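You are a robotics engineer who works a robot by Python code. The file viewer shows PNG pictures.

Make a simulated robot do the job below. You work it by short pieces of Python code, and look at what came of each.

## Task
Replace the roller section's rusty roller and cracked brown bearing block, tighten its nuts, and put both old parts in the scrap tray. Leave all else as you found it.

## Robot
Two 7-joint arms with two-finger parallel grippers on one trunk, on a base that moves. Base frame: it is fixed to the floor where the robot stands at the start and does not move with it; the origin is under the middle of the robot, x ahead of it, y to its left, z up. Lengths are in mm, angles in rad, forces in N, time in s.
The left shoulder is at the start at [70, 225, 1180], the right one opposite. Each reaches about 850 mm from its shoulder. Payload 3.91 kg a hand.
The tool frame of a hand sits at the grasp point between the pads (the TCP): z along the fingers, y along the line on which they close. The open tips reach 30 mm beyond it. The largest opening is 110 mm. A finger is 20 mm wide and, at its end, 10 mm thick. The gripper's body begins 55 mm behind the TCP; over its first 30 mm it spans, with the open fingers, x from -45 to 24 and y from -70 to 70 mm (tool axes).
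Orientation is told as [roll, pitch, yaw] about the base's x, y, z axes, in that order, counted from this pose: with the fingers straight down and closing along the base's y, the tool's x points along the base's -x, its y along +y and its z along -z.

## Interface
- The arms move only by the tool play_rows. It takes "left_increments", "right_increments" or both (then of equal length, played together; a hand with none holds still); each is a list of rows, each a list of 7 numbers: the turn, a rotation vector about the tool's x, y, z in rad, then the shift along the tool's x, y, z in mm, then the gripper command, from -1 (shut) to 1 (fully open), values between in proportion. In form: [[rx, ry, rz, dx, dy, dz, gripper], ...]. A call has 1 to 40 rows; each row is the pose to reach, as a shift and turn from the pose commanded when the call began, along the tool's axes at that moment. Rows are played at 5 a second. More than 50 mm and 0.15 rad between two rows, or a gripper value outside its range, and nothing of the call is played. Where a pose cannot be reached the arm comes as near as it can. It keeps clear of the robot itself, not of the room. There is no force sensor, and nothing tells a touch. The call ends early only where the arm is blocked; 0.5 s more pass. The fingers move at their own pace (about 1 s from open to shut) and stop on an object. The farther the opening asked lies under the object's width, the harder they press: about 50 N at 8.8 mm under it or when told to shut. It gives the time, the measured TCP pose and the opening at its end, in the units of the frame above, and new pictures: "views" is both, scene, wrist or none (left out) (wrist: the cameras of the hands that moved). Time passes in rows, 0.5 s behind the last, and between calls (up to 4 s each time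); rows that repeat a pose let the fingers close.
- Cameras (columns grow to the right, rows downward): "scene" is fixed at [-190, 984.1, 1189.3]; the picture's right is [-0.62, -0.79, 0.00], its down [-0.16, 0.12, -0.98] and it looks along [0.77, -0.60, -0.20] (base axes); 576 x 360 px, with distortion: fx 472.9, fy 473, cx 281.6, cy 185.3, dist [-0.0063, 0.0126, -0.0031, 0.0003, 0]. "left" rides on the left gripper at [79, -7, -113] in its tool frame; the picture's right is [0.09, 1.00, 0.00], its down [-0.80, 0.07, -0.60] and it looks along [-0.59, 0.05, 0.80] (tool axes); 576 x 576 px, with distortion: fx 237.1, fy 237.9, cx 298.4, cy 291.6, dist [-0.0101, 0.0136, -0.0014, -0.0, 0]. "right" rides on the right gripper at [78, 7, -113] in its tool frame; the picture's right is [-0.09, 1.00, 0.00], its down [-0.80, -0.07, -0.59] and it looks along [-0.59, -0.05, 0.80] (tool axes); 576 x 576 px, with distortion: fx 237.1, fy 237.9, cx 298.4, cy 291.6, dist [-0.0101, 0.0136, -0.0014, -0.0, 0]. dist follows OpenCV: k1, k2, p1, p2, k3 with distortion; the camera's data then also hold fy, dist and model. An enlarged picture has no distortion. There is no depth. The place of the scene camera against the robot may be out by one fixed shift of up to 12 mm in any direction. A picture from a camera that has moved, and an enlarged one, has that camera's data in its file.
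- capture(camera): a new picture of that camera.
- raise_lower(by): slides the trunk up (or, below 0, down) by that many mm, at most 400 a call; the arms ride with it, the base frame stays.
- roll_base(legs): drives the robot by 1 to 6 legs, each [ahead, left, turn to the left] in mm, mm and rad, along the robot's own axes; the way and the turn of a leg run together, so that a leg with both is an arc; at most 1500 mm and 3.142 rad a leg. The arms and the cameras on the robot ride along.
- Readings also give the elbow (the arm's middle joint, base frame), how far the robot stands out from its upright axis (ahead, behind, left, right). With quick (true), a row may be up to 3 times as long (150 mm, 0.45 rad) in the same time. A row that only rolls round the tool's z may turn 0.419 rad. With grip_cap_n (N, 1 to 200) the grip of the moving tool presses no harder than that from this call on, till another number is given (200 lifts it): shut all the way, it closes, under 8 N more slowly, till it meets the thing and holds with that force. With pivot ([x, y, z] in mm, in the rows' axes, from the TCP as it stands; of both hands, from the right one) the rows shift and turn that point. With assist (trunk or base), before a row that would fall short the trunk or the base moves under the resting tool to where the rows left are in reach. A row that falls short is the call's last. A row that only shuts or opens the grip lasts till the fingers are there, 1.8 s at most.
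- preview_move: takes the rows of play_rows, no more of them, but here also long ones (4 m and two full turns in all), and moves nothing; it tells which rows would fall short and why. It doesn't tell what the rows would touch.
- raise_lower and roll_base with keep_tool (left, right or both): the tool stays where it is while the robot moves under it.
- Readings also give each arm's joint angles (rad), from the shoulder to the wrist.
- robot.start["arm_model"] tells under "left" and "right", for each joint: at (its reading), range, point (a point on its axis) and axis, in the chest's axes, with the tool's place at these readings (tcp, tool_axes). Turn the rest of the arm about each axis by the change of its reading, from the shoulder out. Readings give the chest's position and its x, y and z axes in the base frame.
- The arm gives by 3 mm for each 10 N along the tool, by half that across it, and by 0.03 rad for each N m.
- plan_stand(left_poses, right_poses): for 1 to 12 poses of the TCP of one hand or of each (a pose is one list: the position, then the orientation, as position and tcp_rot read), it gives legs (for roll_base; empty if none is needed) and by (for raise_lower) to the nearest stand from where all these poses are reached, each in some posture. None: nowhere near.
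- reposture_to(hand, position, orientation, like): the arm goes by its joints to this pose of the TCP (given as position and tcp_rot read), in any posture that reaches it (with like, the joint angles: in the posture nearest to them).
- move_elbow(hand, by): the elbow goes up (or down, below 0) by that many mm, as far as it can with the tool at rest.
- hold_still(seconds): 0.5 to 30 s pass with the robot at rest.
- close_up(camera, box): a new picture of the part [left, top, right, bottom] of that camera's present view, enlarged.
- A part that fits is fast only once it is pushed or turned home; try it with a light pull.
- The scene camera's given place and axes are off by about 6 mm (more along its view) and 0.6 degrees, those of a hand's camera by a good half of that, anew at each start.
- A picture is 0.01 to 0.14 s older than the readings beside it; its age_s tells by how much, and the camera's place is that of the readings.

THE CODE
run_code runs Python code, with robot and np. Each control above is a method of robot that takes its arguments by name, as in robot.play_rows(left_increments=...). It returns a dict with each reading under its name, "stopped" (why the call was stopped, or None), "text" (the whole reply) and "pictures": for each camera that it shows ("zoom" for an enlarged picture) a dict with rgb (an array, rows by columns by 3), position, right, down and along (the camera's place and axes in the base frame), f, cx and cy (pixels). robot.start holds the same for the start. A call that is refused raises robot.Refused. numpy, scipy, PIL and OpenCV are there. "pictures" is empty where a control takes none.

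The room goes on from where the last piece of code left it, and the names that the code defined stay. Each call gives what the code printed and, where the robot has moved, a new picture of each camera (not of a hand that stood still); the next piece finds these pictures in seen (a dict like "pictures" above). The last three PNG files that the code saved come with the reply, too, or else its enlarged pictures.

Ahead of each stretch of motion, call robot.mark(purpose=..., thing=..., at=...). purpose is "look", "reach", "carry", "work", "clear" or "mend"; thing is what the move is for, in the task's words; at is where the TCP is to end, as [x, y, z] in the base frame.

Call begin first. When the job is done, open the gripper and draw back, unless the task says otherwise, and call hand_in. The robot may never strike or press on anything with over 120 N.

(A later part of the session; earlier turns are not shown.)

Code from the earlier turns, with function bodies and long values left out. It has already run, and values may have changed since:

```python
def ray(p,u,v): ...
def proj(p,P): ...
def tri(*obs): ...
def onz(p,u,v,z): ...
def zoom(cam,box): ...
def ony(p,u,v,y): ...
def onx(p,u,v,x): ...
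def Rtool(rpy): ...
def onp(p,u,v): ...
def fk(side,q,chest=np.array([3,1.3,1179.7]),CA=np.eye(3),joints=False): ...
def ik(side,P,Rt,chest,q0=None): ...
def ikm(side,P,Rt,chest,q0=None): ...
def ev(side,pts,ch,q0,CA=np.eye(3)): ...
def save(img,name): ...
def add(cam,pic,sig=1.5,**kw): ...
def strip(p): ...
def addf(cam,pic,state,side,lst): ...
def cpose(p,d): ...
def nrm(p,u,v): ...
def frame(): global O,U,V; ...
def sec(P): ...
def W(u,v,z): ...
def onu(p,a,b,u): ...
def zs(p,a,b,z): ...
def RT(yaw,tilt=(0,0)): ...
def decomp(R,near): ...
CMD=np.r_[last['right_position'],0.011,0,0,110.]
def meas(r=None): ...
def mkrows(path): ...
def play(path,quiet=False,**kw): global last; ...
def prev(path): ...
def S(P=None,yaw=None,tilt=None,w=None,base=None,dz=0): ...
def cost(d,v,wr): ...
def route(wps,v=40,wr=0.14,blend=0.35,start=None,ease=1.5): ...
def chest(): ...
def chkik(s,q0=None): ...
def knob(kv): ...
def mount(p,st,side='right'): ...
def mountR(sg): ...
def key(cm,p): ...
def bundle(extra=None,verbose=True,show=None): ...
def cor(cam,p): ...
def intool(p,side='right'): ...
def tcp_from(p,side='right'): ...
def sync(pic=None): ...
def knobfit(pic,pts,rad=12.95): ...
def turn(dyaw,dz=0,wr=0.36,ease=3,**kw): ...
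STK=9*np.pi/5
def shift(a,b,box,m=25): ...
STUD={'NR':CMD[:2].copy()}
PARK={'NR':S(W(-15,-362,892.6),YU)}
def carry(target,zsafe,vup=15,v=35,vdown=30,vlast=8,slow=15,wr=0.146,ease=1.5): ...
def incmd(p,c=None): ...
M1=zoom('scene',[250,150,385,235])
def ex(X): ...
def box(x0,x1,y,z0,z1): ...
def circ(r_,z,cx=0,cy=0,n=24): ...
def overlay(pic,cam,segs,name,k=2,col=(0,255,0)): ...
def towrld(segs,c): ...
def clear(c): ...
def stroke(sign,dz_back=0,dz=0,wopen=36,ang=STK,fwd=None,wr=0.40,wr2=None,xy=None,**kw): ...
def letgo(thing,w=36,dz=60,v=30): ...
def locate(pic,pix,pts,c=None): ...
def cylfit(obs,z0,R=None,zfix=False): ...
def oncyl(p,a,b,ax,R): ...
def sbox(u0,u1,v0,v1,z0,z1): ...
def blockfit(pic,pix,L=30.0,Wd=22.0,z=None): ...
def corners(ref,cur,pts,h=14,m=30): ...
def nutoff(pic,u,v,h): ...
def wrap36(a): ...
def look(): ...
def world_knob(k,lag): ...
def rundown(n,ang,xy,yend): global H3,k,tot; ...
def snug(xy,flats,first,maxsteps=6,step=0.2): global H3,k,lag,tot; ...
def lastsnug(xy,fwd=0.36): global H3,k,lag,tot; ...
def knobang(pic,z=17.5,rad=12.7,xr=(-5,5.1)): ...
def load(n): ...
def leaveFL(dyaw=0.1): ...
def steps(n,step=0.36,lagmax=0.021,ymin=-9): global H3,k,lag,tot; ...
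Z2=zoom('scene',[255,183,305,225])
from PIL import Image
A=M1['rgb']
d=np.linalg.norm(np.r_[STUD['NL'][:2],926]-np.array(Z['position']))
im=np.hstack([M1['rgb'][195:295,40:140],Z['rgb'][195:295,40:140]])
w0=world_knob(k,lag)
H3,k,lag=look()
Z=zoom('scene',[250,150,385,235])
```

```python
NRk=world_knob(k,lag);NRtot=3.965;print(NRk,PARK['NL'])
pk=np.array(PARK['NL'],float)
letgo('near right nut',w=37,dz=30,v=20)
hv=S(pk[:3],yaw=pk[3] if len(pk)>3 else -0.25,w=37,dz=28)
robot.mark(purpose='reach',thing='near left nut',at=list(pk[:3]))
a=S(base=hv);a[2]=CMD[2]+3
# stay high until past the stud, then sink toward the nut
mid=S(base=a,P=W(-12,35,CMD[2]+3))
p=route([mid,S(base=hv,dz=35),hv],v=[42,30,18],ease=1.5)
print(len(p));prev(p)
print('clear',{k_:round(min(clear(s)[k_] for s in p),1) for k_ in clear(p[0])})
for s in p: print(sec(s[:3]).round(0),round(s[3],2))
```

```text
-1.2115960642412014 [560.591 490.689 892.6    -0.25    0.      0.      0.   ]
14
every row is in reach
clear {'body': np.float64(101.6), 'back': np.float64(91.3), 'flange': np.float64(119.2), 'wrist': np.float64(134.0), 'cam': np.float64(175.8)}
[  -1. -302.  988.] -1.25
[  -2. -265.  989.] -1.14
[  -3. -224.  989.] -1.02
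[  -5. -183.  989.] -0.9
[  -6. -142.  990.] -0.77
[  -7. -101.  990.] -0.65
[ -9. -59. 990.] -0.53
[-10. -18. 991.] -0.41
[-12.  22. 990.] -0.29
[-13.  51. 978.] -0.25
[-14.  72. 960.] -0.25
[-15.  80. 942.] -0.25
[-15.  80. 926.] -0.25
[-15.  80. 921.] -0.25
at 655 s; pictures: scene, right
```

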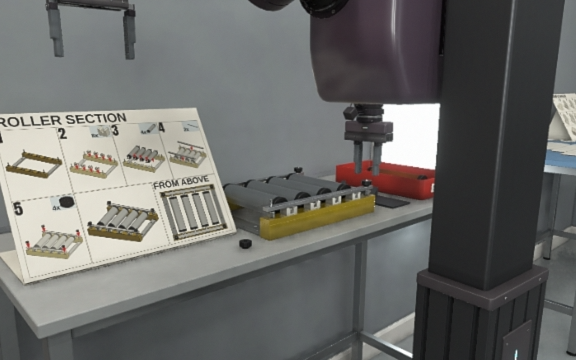

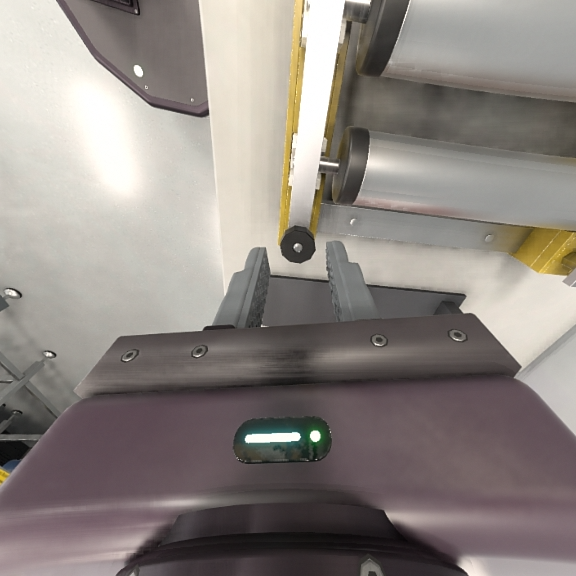

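```python
r=play(p)
G1=zoom('right',[240,200,360,320])
```

```text
t 658.4 sec [-14.2  80.3 922. ] yaw -0.253 tilt [0. 0.] w 37.1 | err [0.6 0.3 1.4] [-0.003  0.     0.   ] q [ 1.56 -0.24 -2.04  1.57 -1.1  -0.02 -2.64]
at 658 s; pictures: scene, right, 632_zoom.png
```

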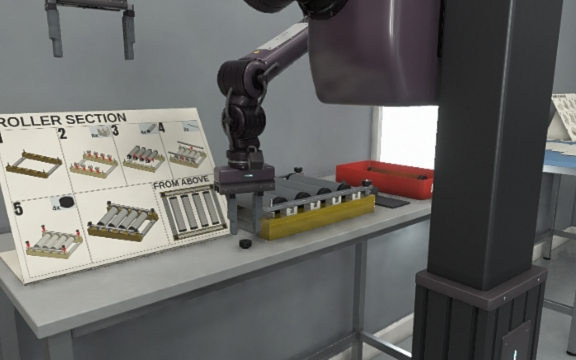

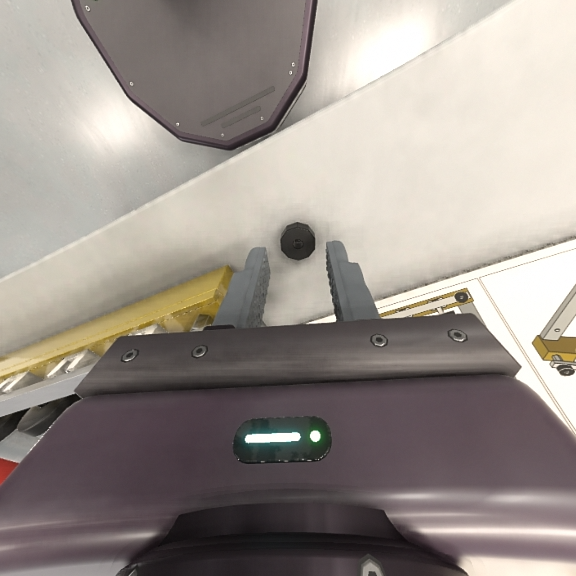

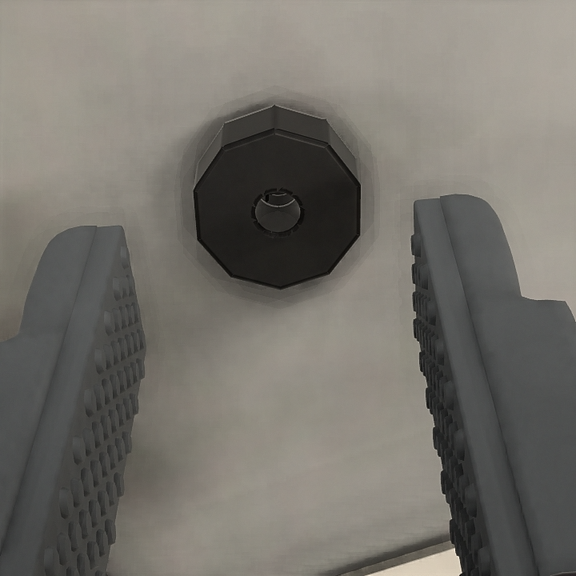

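```python
h=meas()[2]-875.6
print(h,nutoff(G1,278,211,h), onz(intool(G1),278,211,h), knobang(G1,z=h,rad=12.9))
print(meas()-CMD)
```

```text
46.39999999999998 [-1.887  1.135  0.   ] [ 2.109  0.633 46.4  ] [ 2.001  0.524  0.056 12.907]
[ 0.609  0.311  1.4   -0.003  0.     0.     0.1  ]
at 658 s; pictures: none, as the robot has not moved
```

```python
off=nutoff(G1,278,211,h)*0.95
g=S(np.r_[CMD[:2]+off[:2],892.4],yaw=CMD[3]-0.06)
robot.mark(purpose='reach',thing='near left nut',at=list(g[:3]))
p=route([S(base=g,dz=12),g],v=[12,8],ease=1.2)+[S(base=g,w=0)]
r=play(p)
H3=zoom('right',[240,220,360,340]);k=knobang(H3);print(k)
```

```text
t 660.3 sec [-15.8  82.6 894.5] yaw -0.307 tilt [ 0.001 -0.003] w 23.6 | err [0.7 1.4 2.1] [ 0.003  0.001 -0.003] q [ 1.49 -0.26 -2.09  1.51 -1.07 -0.05 -2.62]
[ 0.349  0.036  0.181 12.874]
at 660 s; pictures: scene, right, 635_zoom.png
```

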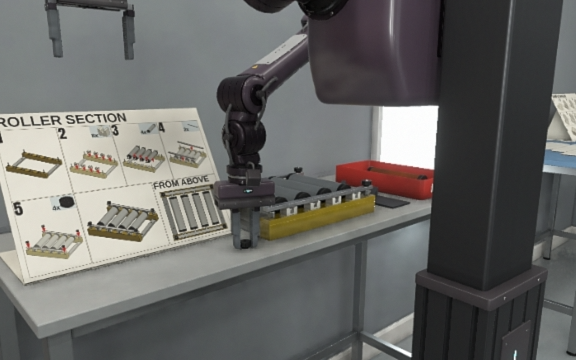

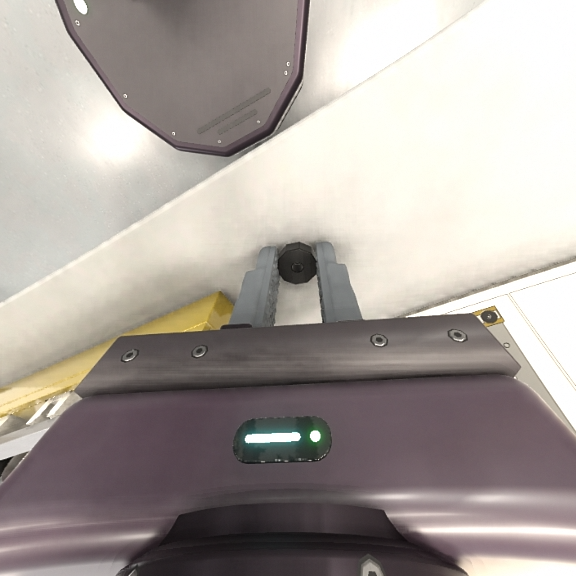

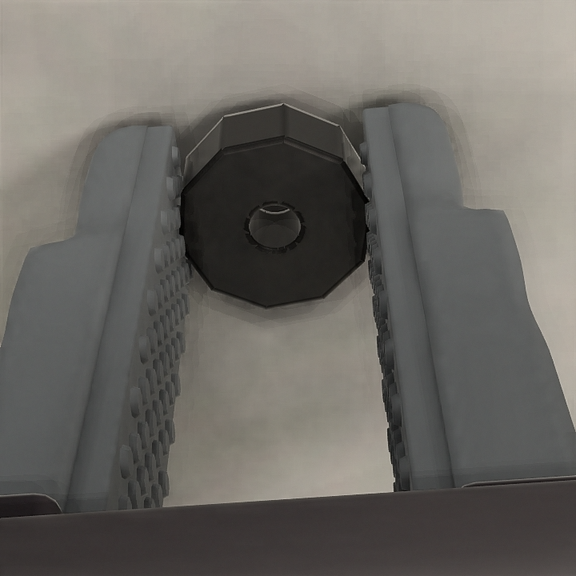

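```python
tg=S(np.r_[STUD['NL'][:2],980],yaw=-0.05)
robot.mark(purpose='carry',thing='near left nut',at=list(np.r_[STUD['NL'][:2],960.5]))
up=S(P=W(-14,70,965));up2=S(P=W(-10,50,992),yaw=-0.2)
ov=S(base=tg,dz=12)
p=route([up,up2,ov,tg],v=[28,24,22,8],ease=1.5)
prev(p)
for s in p: print(sec(s[:3]).round(0),round(s[3],2))
r=play(p)
H3=zoom('right',[240,220,360,340]);k=knobang(H3);print(k)
Z=zoom('scene',[245,180,310,220])
```

```text
every row is in reach
[-16.  80. 900.] -0.31
[-15.  76. 923.] -0.31
[-15.  72. 949.] -0.31
[-13.  64. 972.] -0.28
[-10.  50. 987.] -0.21
[ -6.  32. 992.] -0.15
[ -3.  12. 992.] -0.09
[ -0.   1. 989.] -0.05
[ -0.  -0. 982.] -0.05
[ -0.  -0. 980.] -0.05
t 662.8 sec [  1.    0.2 980.6] yaw -0.053 tilt [ 0.001 -0.   ] w 23.6 | err [1.1 0.6 0.6] [-0.003  0.001 -0.   ] q [ 1.73  0.05 -1.98  1.88 -1.14  0.03 -2.85]
[ 0.355  0.036  0.168 12.881]
at 663 s; pictures: scene, right, 639_zoom.png, 640_zoom.png
```

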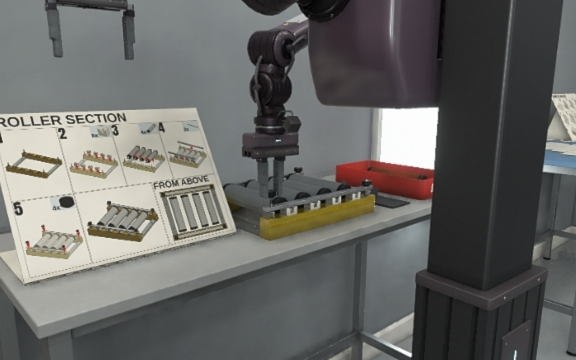

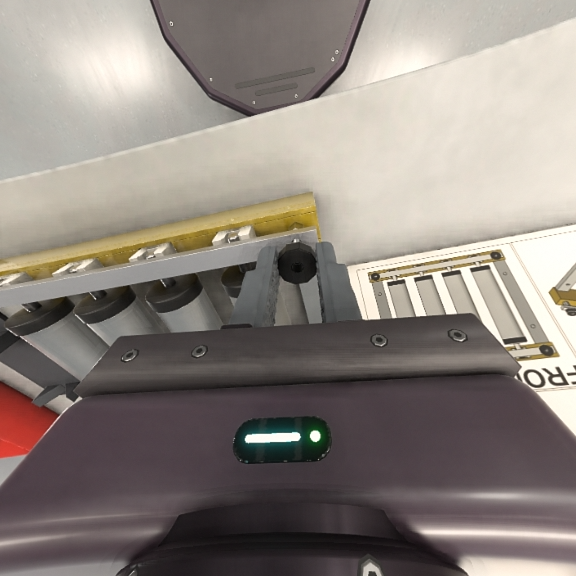

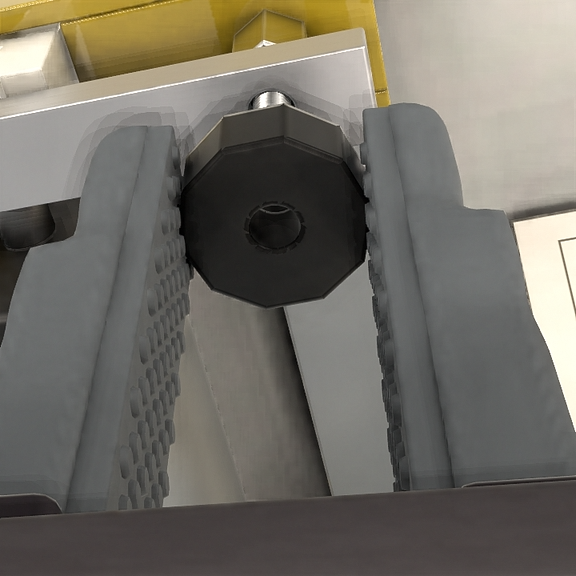

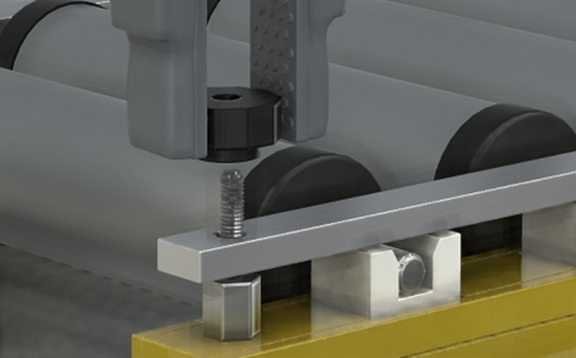

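```python
t=intool(H3);hz=meas()[2]
for zz in (943.5,935,927.5):
    q=proj(t,np.array([[k[0],k[1],hz-zz],[k[0]+3,k[1],hz-zz],[k[0],k[1]+3,hz-zz],[k[0],k[1]-3,hz-zz]]));print(zz,q.round(1).tolist())
print(onz(t,270,92,hz-927.5))
im=Image.fromarray(H3['rgb'][60:160,220:320]).resize((800,800),Image.BICUBIC)
im2=Image.fromarray(Z['rgb'][70:250,150:330]).resize((800,800),Image.BICUBIC)
Image.fromarray(np.hstack([np.array(im),np.array(im2)])).save('cmp.png')
q=proj(Z,np.array([np.r_[STUD['NL'][:2],z_] for z_ in (927,943.5,963)]));print(q)
```

```text
943.5 [[275.0, 155.3], [273.0, 136.2], [296.1, 153.6], [254.1, 157.1]]
935 [[275.3, 128.8], [273.4, 110.2], [295.5, 127.1], [255.1, 130.5]]
927.5 [[275.5, 107.2], [273.6, 88.9], [294.9, 105.5], [256.0, 108.8]]
[ 2.909 -0.558 53.1  ]
[[220.001 313.24 ]
 [219.648 245.759]
 [219.229 165.42 ]]
at 663 s; pictures: cmp.png
```

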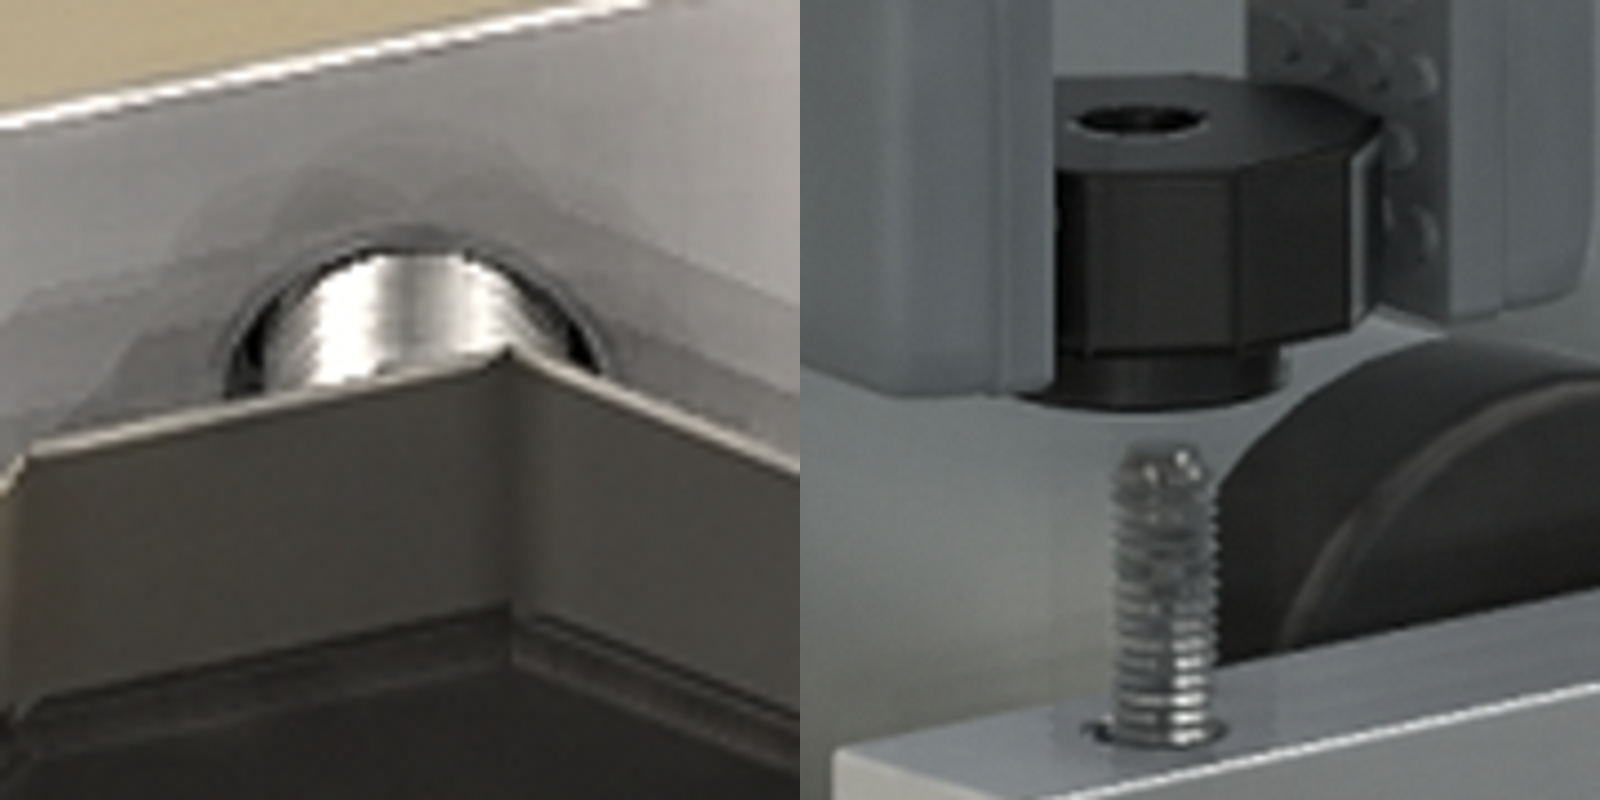

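```python
xy=CMD[:2]+[-0.4,-0.8]
robot.mark(purpose='carry',thing='near left nut',at=list(np.r_[xy,960.5]))
a=S(np.r_[xy,977]);b=S(np.r_[xy,960.5])
r=play(route([a,b],v=[2,4],ease=1))
H3=zoom('right',[240,220,360,340]);k=knobang(H3);print(k)
Z=zoom('scene',[245,180,310,220])
```

```text
t 664.5 sec [  0.5  -0.3 965.1] yaw -0.059 tilt [ 0.004 -0.001] w 23.3 | err [1.1 0.8 4.6] [-0.009  0.004 -0.001] q [ 1.69  0.04 -2.01  1.86 -1.12 -0.   -2.85]
[ 0.468  0.044  0.139 12.905]
at 664 s; pictures: scene, right, 643_zoom.png, 644_zoom.png
```

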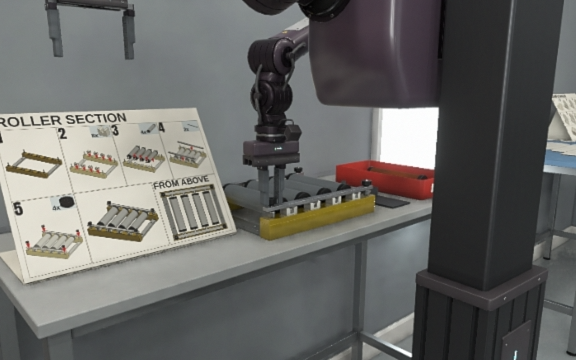

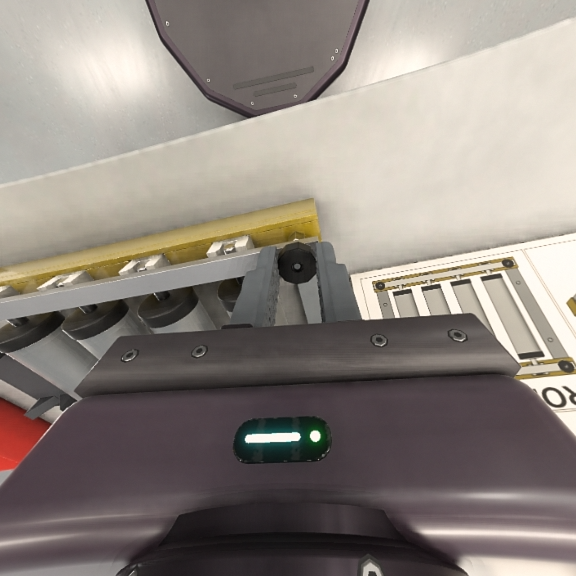

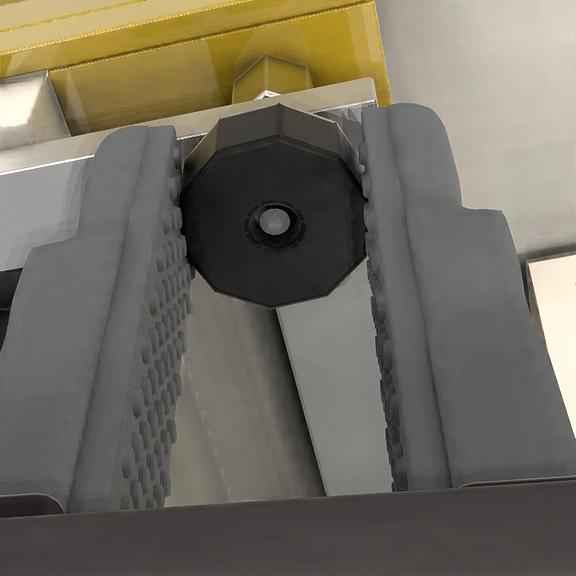

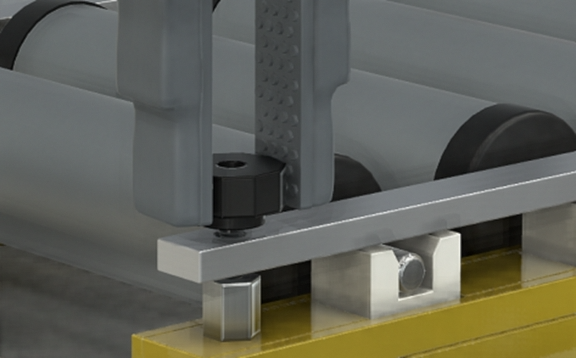

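```python
robot.mark(purpose='work',thing='near left nut',at=list(np.r_[xy,957.5]))
Z0=Z
r=play(route([S(yaw=CMD[3]-STK,dz=-0.6)],wr=0.40,ease=2.5));tot=STK
H3=zoom('right',[240,220,360,340]);k=knobang(H3);print(k)
Z=zoom('scene',[245,180,310,220])
```

```text
t 668.2 sec [ -0.8  -1.  963.8] yaw -5.701 tilt [-0.002  0.001] w 22.9 | err [-0.2  0.1  3.9] [ 0.004 -0.002  0.001] q [ 1.53  0.09 -1.87  1.82 -1.29 -0.12  2.71]
[ 0.508  0.01   0.082 12.921]
at 668 s; pictures: scene, right, 647_zoom.png, 648_zoom.png
```

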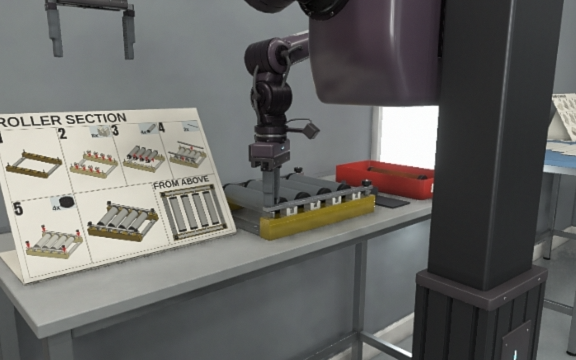

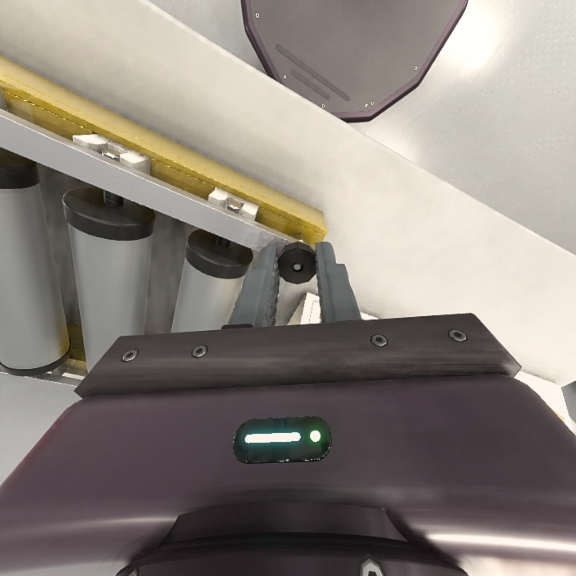

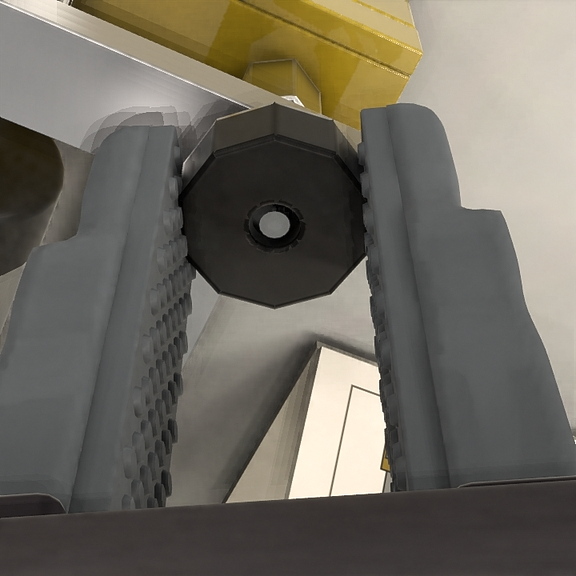

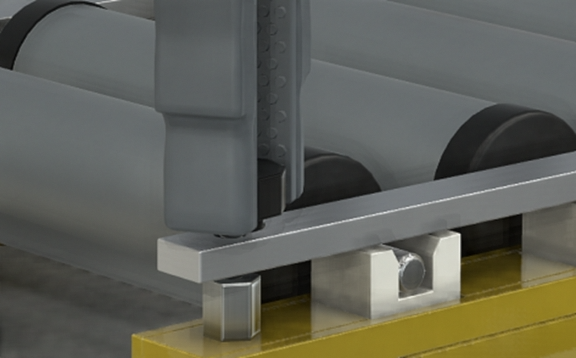

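```python
robot.mark(purpose='work',thing='near left nut',at=list(np.r_[xy,957.5]))
rundown(3,STK,xy,-5.70)
H3,k,lag=look();print(k,lag)
Z=zoom('scene',[250,150,385,235])
print(shift(M1,Z,[150,215,200,236],m=16))
```

```text
t 676.9 sec [ -0.8  -0.  960.5] yaw -5.704 tilt [-0.    -0.001] w 22.9 | err [-0.3  1.   0.8] [-0.004 -0.    -0.001] q [ 1.53  0.1  -1.87  1.82 -1.29 -0.12  2.72]
   angle before 0.083 turns 1.79
t 685.7 sec [  0.7  -0.9 959.8] yaw -5.706 tilt [-0.003  0.001] w 24.4 | err [1.3 0.3 1. ] [-0.006 -0.003  0.001] q [ 1.5   0.1  -1.85  1.81 -1.31 -0.14  2.71]
   angle before -0.088 turns 2.70
t 694.5 sec [  0.3   0.5 959.3] yaw -5.707 tilt [-0.001 -0.002] w 24.5 | err [0.8 1.6 1.4] [-0.007 -0.001 -0.002] q [ 1.55  0.09 -1.88  1.83 -1.28 -0.11  2.73]
   angle before -0.015 turns 3.60
[-0.552 -0.118 -0.004 12.69 ]
[-0.551 -0.117 -0.004 12.692] -0.005561000043701192
(-1.24, -1.02, 0.97)
at 695 s; pictures: scene, right, 656_zoom.png, 657_zoom.png, 658_zoom.png
```

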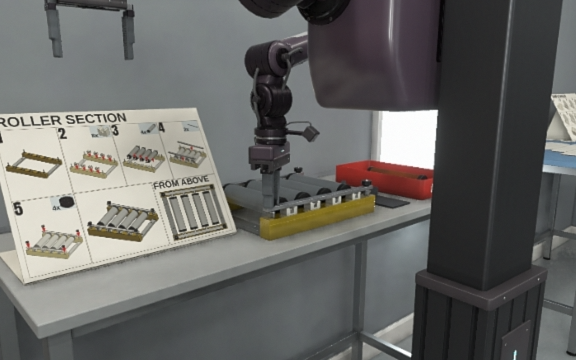

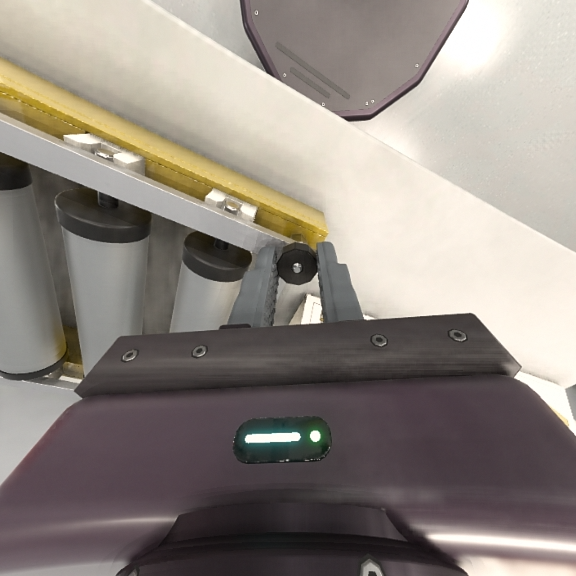

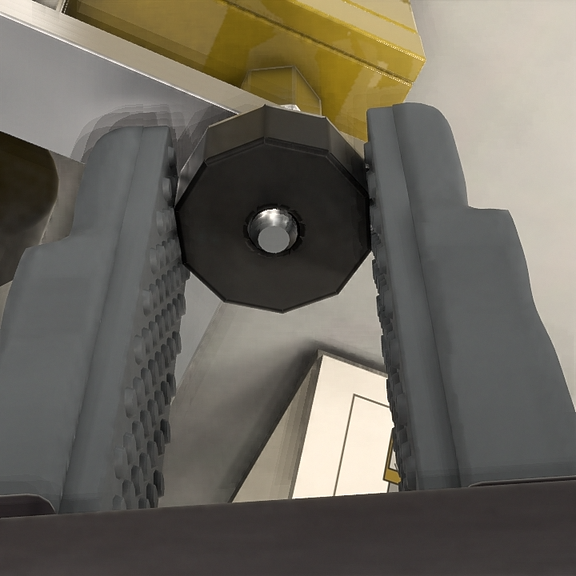

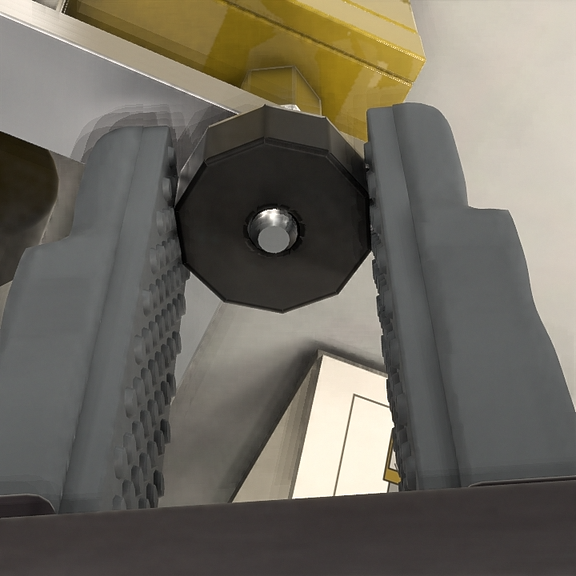

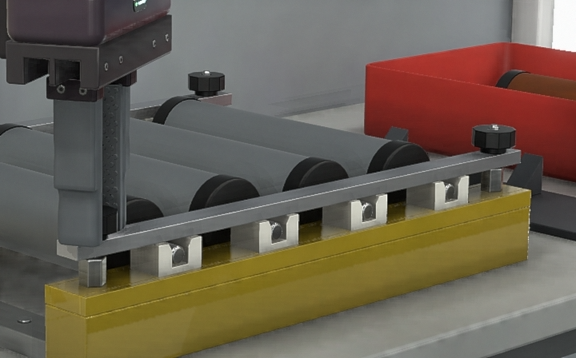

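```python
robot.mark(purpose='work',thing='near left nut',at=list(np.r_[xy,957.4]))
w0=world_knob(k,lag)
r=stroke(-1,dz_back=957.7-CMD[2],dz=-0.2,ang=STK,fwd=2.6,xy=xy,wr2=0.3)
H3,k,lag=look();mv=-2.6+wrap36(world_knob(k,lag)-w0+2.6);tot-=mv;print(k,lag,mv,tot/2/np.pi)
steps(8,ymin=-5.71)
Z=zoom('scene',[250,150,385,235])
print(shift(M1,Z,[150,215,200,236],m=16),shift(M1,Z,[400,150,440,180],m=10))
```

```text
t 702.3 sec [  0.9   0.7 959. ] yaw -2.638 tilt [ 0.001 -0.005] w 24.4 | err [1.4 1.9 1.5] [ 0.007  0.001 -0.005] q [ 1.64  0.05 -1.98  1.84 -1.16 -0.04 -0.3 ]
[-1.195 -0.233  0.02  12.756] 0.007645389444631778 -2.6107936105116667 4.015223601804153
t 703.3 sec [  1.1   0.4 958.9] yaw -2.995 tilt [-0.003 -0.005] w 24.4 | err [1.6 1.6 1.4] [ 0.01  -0.003 -0.005] q [ 1.6   0.07 -1.93  1.83 -1.22 -0.07  0.04]
   turns 4.07 slip 0.005 lag 0.010 moved -0.363 [-1.232 -0.192  0.025 12.715]
t 704.3 sec [  1.1   1.  958.6] yaw -3.357 tilt [-0.002 -0.005] w 24.4 | err [1.6 2.2 1.2] [ 0.008 -0.002 -0.005] q [ 1.57  0.08 -1.91  1.82 -1.25 -0.1   0.39]
   turns 4.13 slip -0.003 lag 0.008 moved -0.353 [-1.264 -0.152  0.017 12.72 ]
t 705.4 sec [  1.1   0.7 958.5] yaw -3.713 tilt [-0.002 -0.002] w 24.4 | err [1.6 1.9 1.1] [ 0.012 -0.002 -0.002] q [ 1.57  0.08 -1.9   1.83 -1.25 -0.09  0.74]
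   turns 4.18 slip -0.010 lag 0.012 moved -0.350 [-1.233 -0.087  0.01  12.725]
t 706.4 sec [  0.8   0.5 958.5] yaw -4.068 tilt [-0.004 -0.   ] w 24.4 | err [1.3 1.7 1.2] [ 0.017 -0.004 -0.   ] q [ 1.58  0.08 -1.92  1.83 -1.24 -0.08  1.1 ]
   turns 4.24 slip 0.002 lag 0.016 moved -0.367 [-1.235 -0.074  0.022 12.714]
t 707.5 sec [ -0.3   0.6 958.4] yaw -4.427 tilt [-0.005 -0.004] w 24.4 | err [0.2 1.7 1.1] [ 0.018 -0.005 -0.004] q [ 1.6   0.07 -1.92  1.84 -1.23 -0.07  1.48]
   turns 4.29 slip -0.068 lag 0.017 moved -0.289 [-0.57  -0.153 -0.048 12.703]
t 708.6 sec [ -0.4   0.1 958.2] yaw -4.803 tilt [-0.005 -0.003] w 23.6 | err [0.1 1.2 1. ] [ 0.002 -0.005 -0.003] q [ 1.59  0.08 -1.92  1.83 -1.23 -0.07  1.84]
   turns 4.29 slip 0.207 lag 0.001 moved -0.022 [-1.22  -0.207  0.227 12.712]
(-0.35, -0.07, 0.99) (-0.23, 0.06, 0.96)
at 709 s; pictures: scene, right, 671_zoom.png, 673_zoom.png, 674_zoom.png
```

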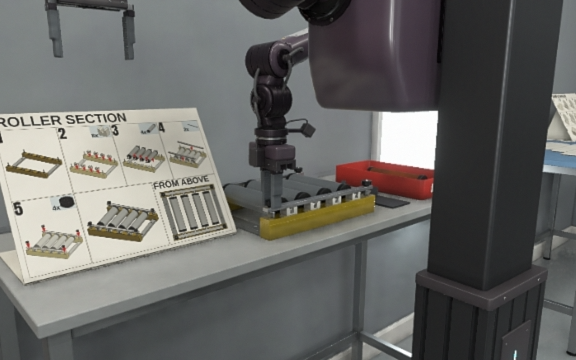

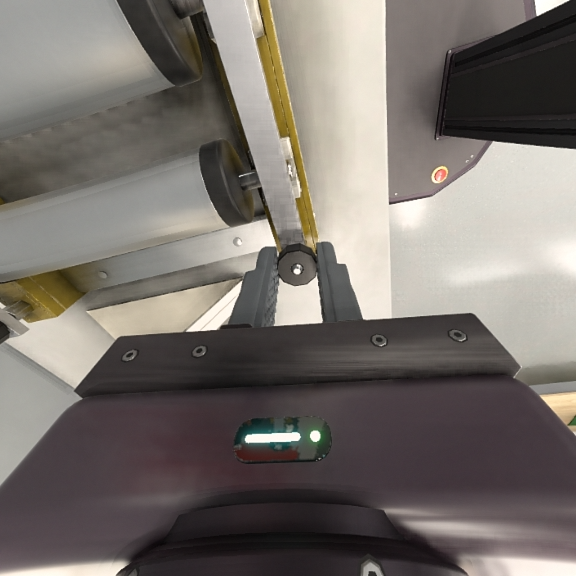

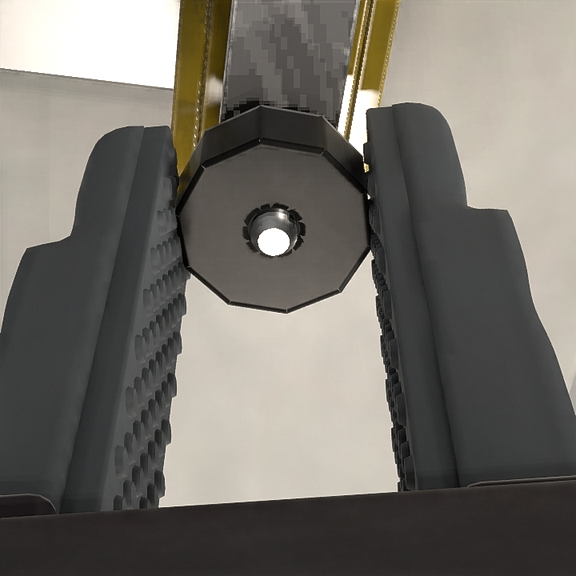

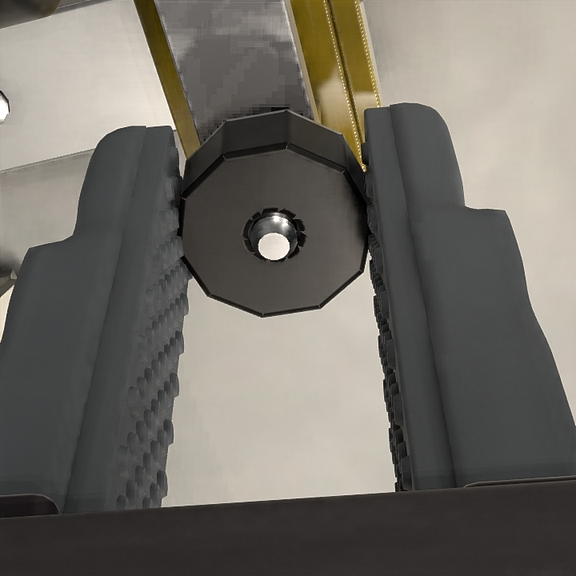

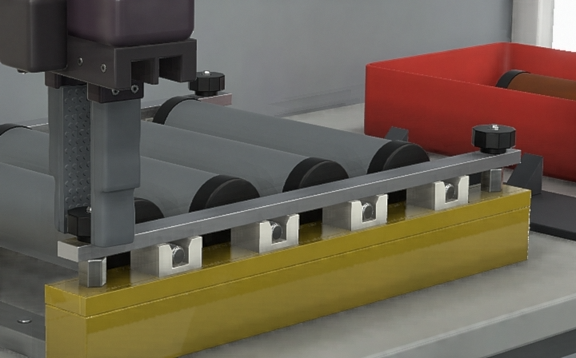

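```python
letgo('near left nut',w=37,dz=30,v=20)
yA=NRk-3*np.pi/5
tgt=S(np.r_[STUD['NR'][:2],957.6],yaw=yA,w=37)
robot.mark(purpose='reach',thing='near right nut',at=list(tgt[:3]))
p=route([S(base=tgt,dz=30),S(base=tgt,dz=12),tgt],v=[40,14,8],ease=1.5)
prev(p)
r=play(p)
H3,k,lag=look();print(k,lag,wrap36(world_knob(k,lag)-NRk))
```

```text
every row is in reach
t 714.7 sec [   0.4 -315.4  960.1] yaw -3.098 tilt [ 0.001 -0.002] w 36.6 | err [0.6 0.4 2.5] [-0.001  0.001 -0.002] q [ 1.77  1.16 -2.18  2.15 -1.16 -0.17 -0.67]
[-0.166  0.375  0.01  12.691] -0.0012630417726025023 -0.011263041772602289
at 715 s; pictures: scene, right, 679_zoom.png
```

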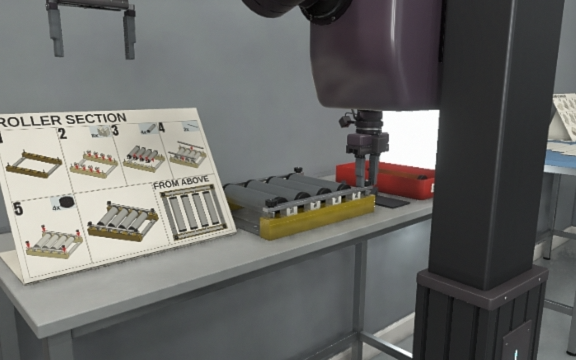

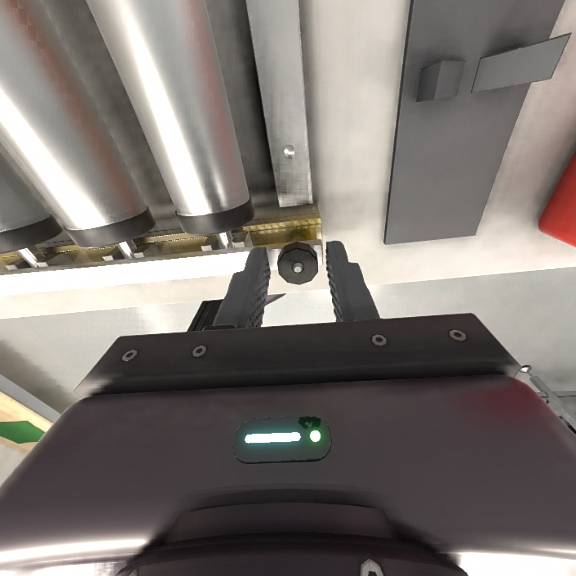

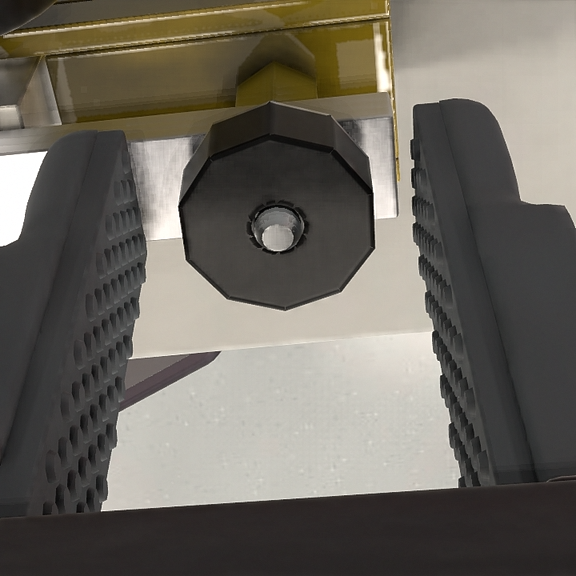

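```python
robot.mark(purpose='work',thing='near right nut',at=list(CMD[:3]))
tot=NRtot*2*np.pi;w0=world_knob(k,lag)
s2=S(w=0)
r=play([s2]+route([S(base=s2,yaw=s2[3]-1.0,dz=-0.15)],start=s2,wr=0.2,ease=1.5))
H3,k,lag=look();mv=-1.0+wrap36(world_knob(k,lag)-w0+1.0);tot-=mv;print(k,lag,mv,tot/2/np.pi)
if mv<-0.9: steps(7,ymin=-6.55)
```

```text
t 717.2 sec [  -0.5 -316.1  957.3] yaw -4.087 tilt [0.001 0.002] w 24.4 | err [-0.3 -0.4 -0.2] [0.009 0.001 0.002] q [ 1.68  1.18 -2.07  2.15 -1.2  -0.18  0.3 ]
[-0.212 -0.101  0.003 12.736] 0.009922600182123986 -0.9818143580452734 4.121260608281501
t 718.4 sec [  -0.4 -316.1  957.3] yaw -4.442 tilt [ 0.    -0.001] w 24.4 | err [-0.2 -0.4 -0.1] [ 0.014  0.    -0.001] q [ 1.66  1.19 -2.06  2.15 -1.21 -0.19  0.66]
   turns 4.18 slip -0.007 lag 0.014 moved -0.349 [-0.211 -0.142 -0.004 12.741]
t 719.4 sec [  -0.3 -316.6  957.5] yaw -4.810 tilt [ 0.001 -0.001] w 24.4 | err [-0.  -0.8  0.1] [ 0.006  0.001 -0.001] q [ 1.63  1.2  -2.02  2.15 -1.22 -0.19  1.02]
   turns 4.19 slip -0.269 lag 0.006 moved -0.106 [-0.429 -0.113 -0.266 12.685]
at 719 s; pictures: scene, right, 682_zoom.png, 684_zoom.png, 686_zoom.png
```

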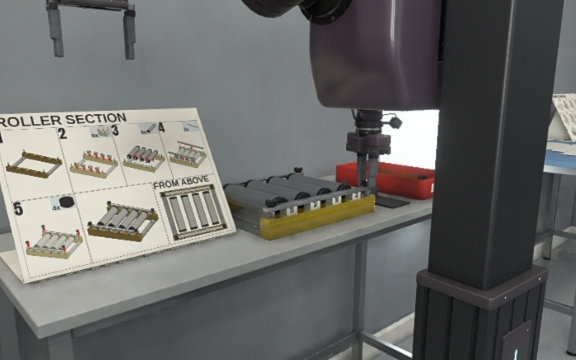

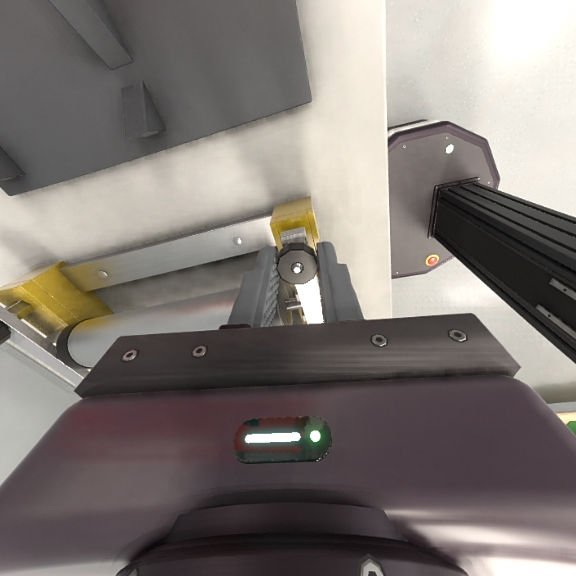

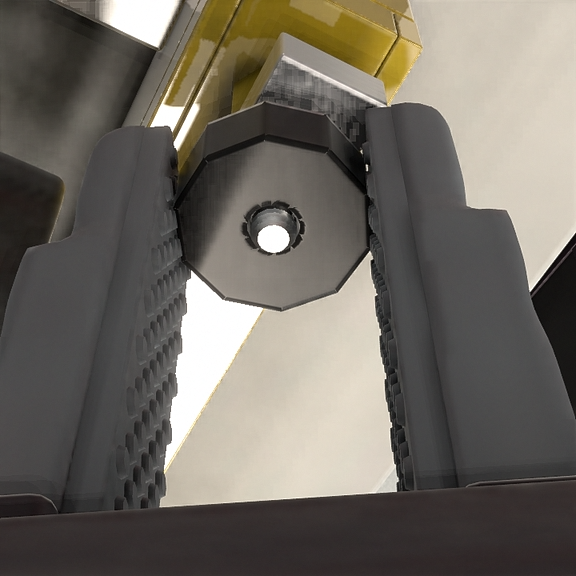

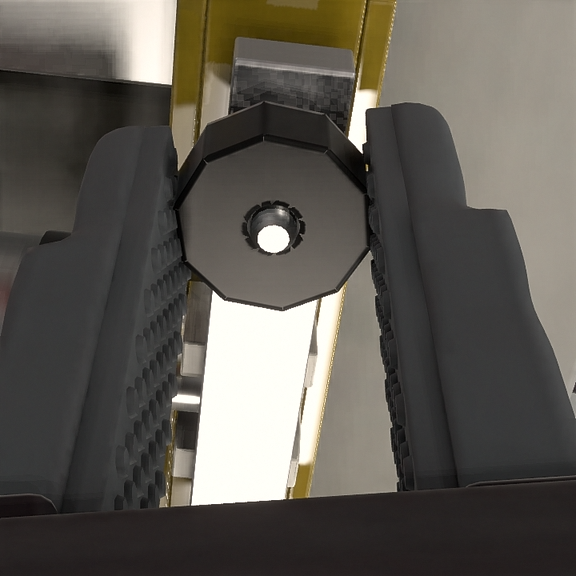

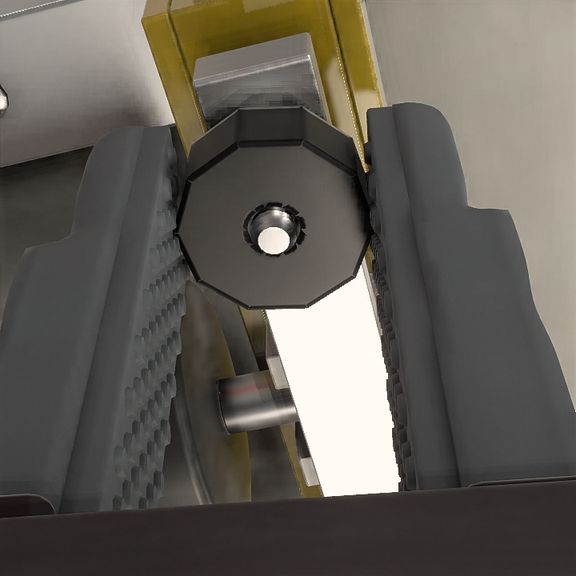

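```python
s0=S(w=40)
up1=S(base=s0,dz=35);up2=S(base=s0,dz=130,w=70)
p=[s0]+route([up1,up2],start=s0,v=[18,32],ease=1.2)
prev(p)
robot.mark(purpose='clear',thing='near right nut',at=list(up2[:3]))
r=play(p)
Z=zoom('scene',[250,150,385,235])
print(shift(M1,Z,[54,236,84,262],m=22),shift(M1,Z,[150,215,200,236],m=16),shift(M1,Z,[400,150,440,180],m=10),shift(M1,Z,[40,280,120,330],m=10))
Z2=zoom('scene',[210,150,330,225])
L=robot.capture(camera='left')
```

```text
every row is in reach
t 721.8 sec [   0.  -315.1 1089. ] yaw -4.821 tilt [-0.003  0.004] w 69.4 | err [0.2 0.7 1.6] [-0.005 -0.003  0.004] q [ 2.17  1.22 -2.1   2.3  -1.47  0.17  1.15]
(-1.95, 0.39, 0.8) (-0.37, -0.09, 0.99) (-2.31, 0.84, 0.96) (-0.06, 0.01, 0.98)
at 722 s; pictures: scene, right, 690_zoom.png, 691_zoom.png
```

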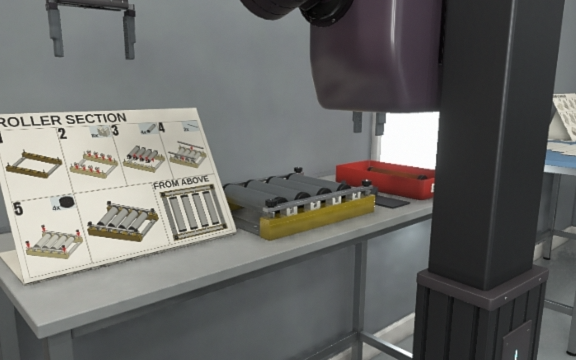

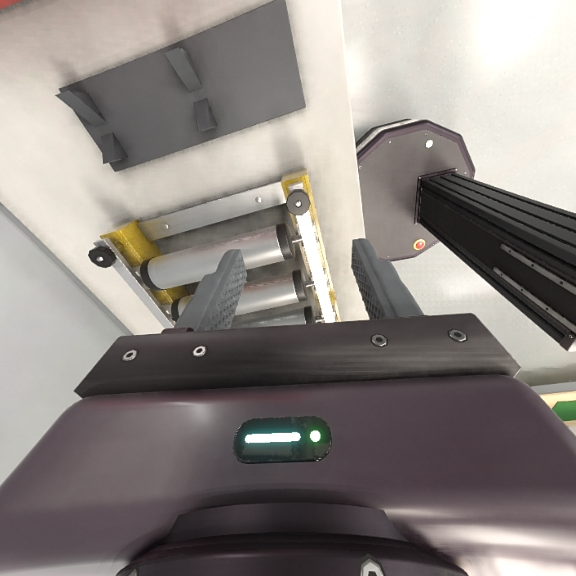

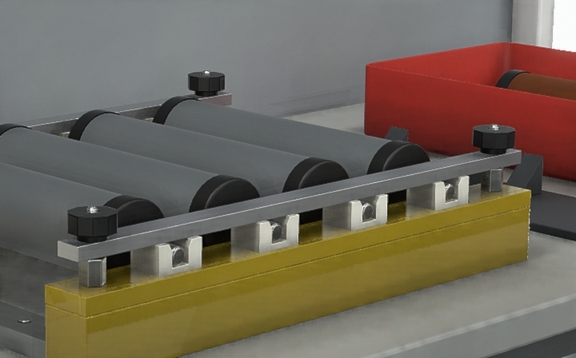

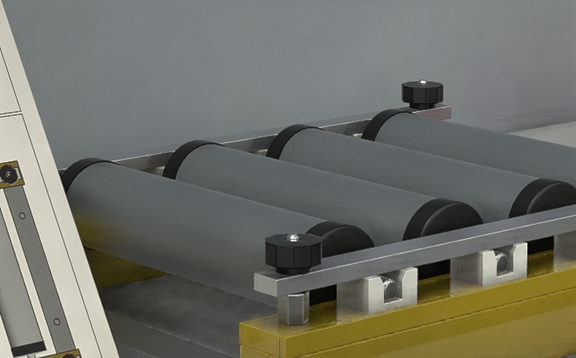

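```python
T=zoom('scene',[330,150,440,215])
Lp=L['pictures']['left']
Image.fromarray(Lp['rgb']).save('left.png')
Image.fromarray(T['rgb']).save('tray.png')
sc=robot.capture(camera='scene')['pictures']['scene']
st=robot.start['pictures']['scene']
Image.fromarray(np.vstack([st['rgb'],sc['rgb']])).save('cmp.png')
print(shift(st,sc,[10,115,190,250],m=6))
print(proj(Lp,np.array([np.r_[STUD[n][:2],940] for n in STUD])),list(STUD))
```

```text
(-0.0, -0.0, 0.97)
[[-308.395  -15.591]
 [  69.228   57.944]
 [ -33.417  234.761]
 [ 143.4    242.111]] ['NR', 'NL', 'FR', 'FL']
at 722 s; pictures: left.png, tray.png, cmp.png
```

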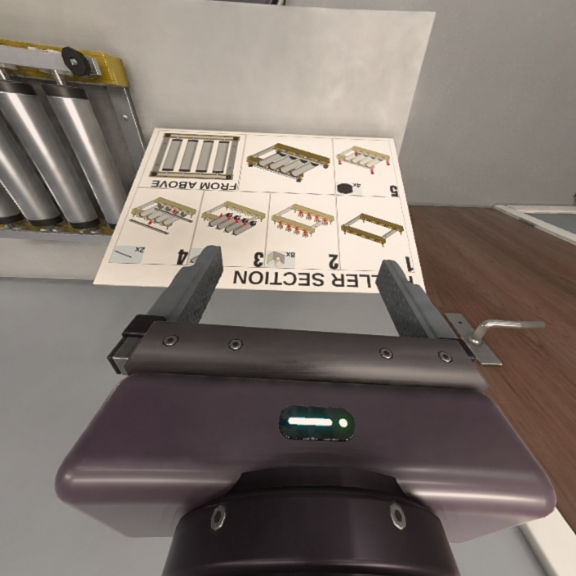

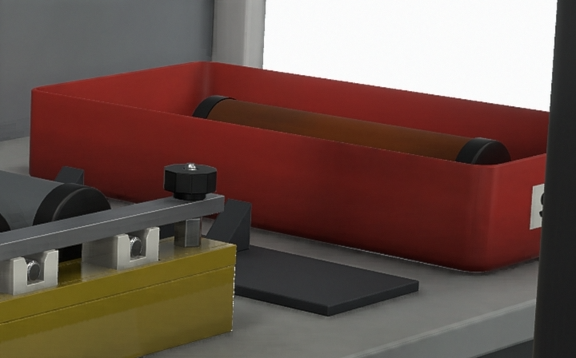

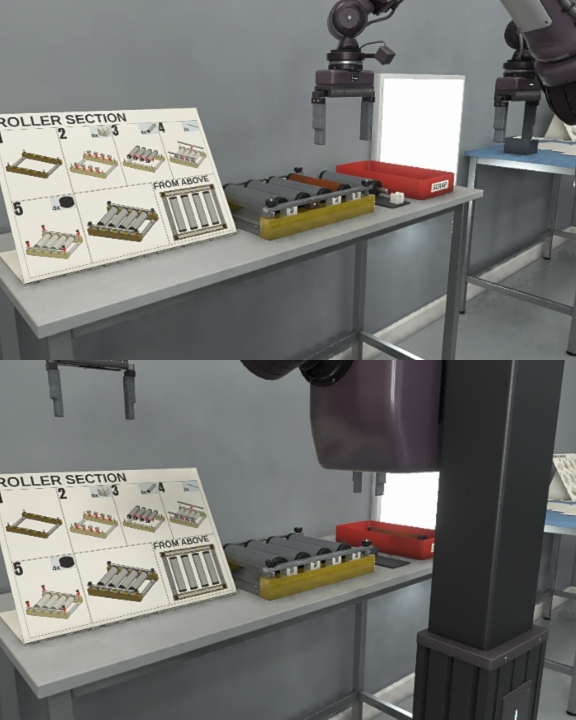

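Request:
hand_in()

```text
Handed in.
```

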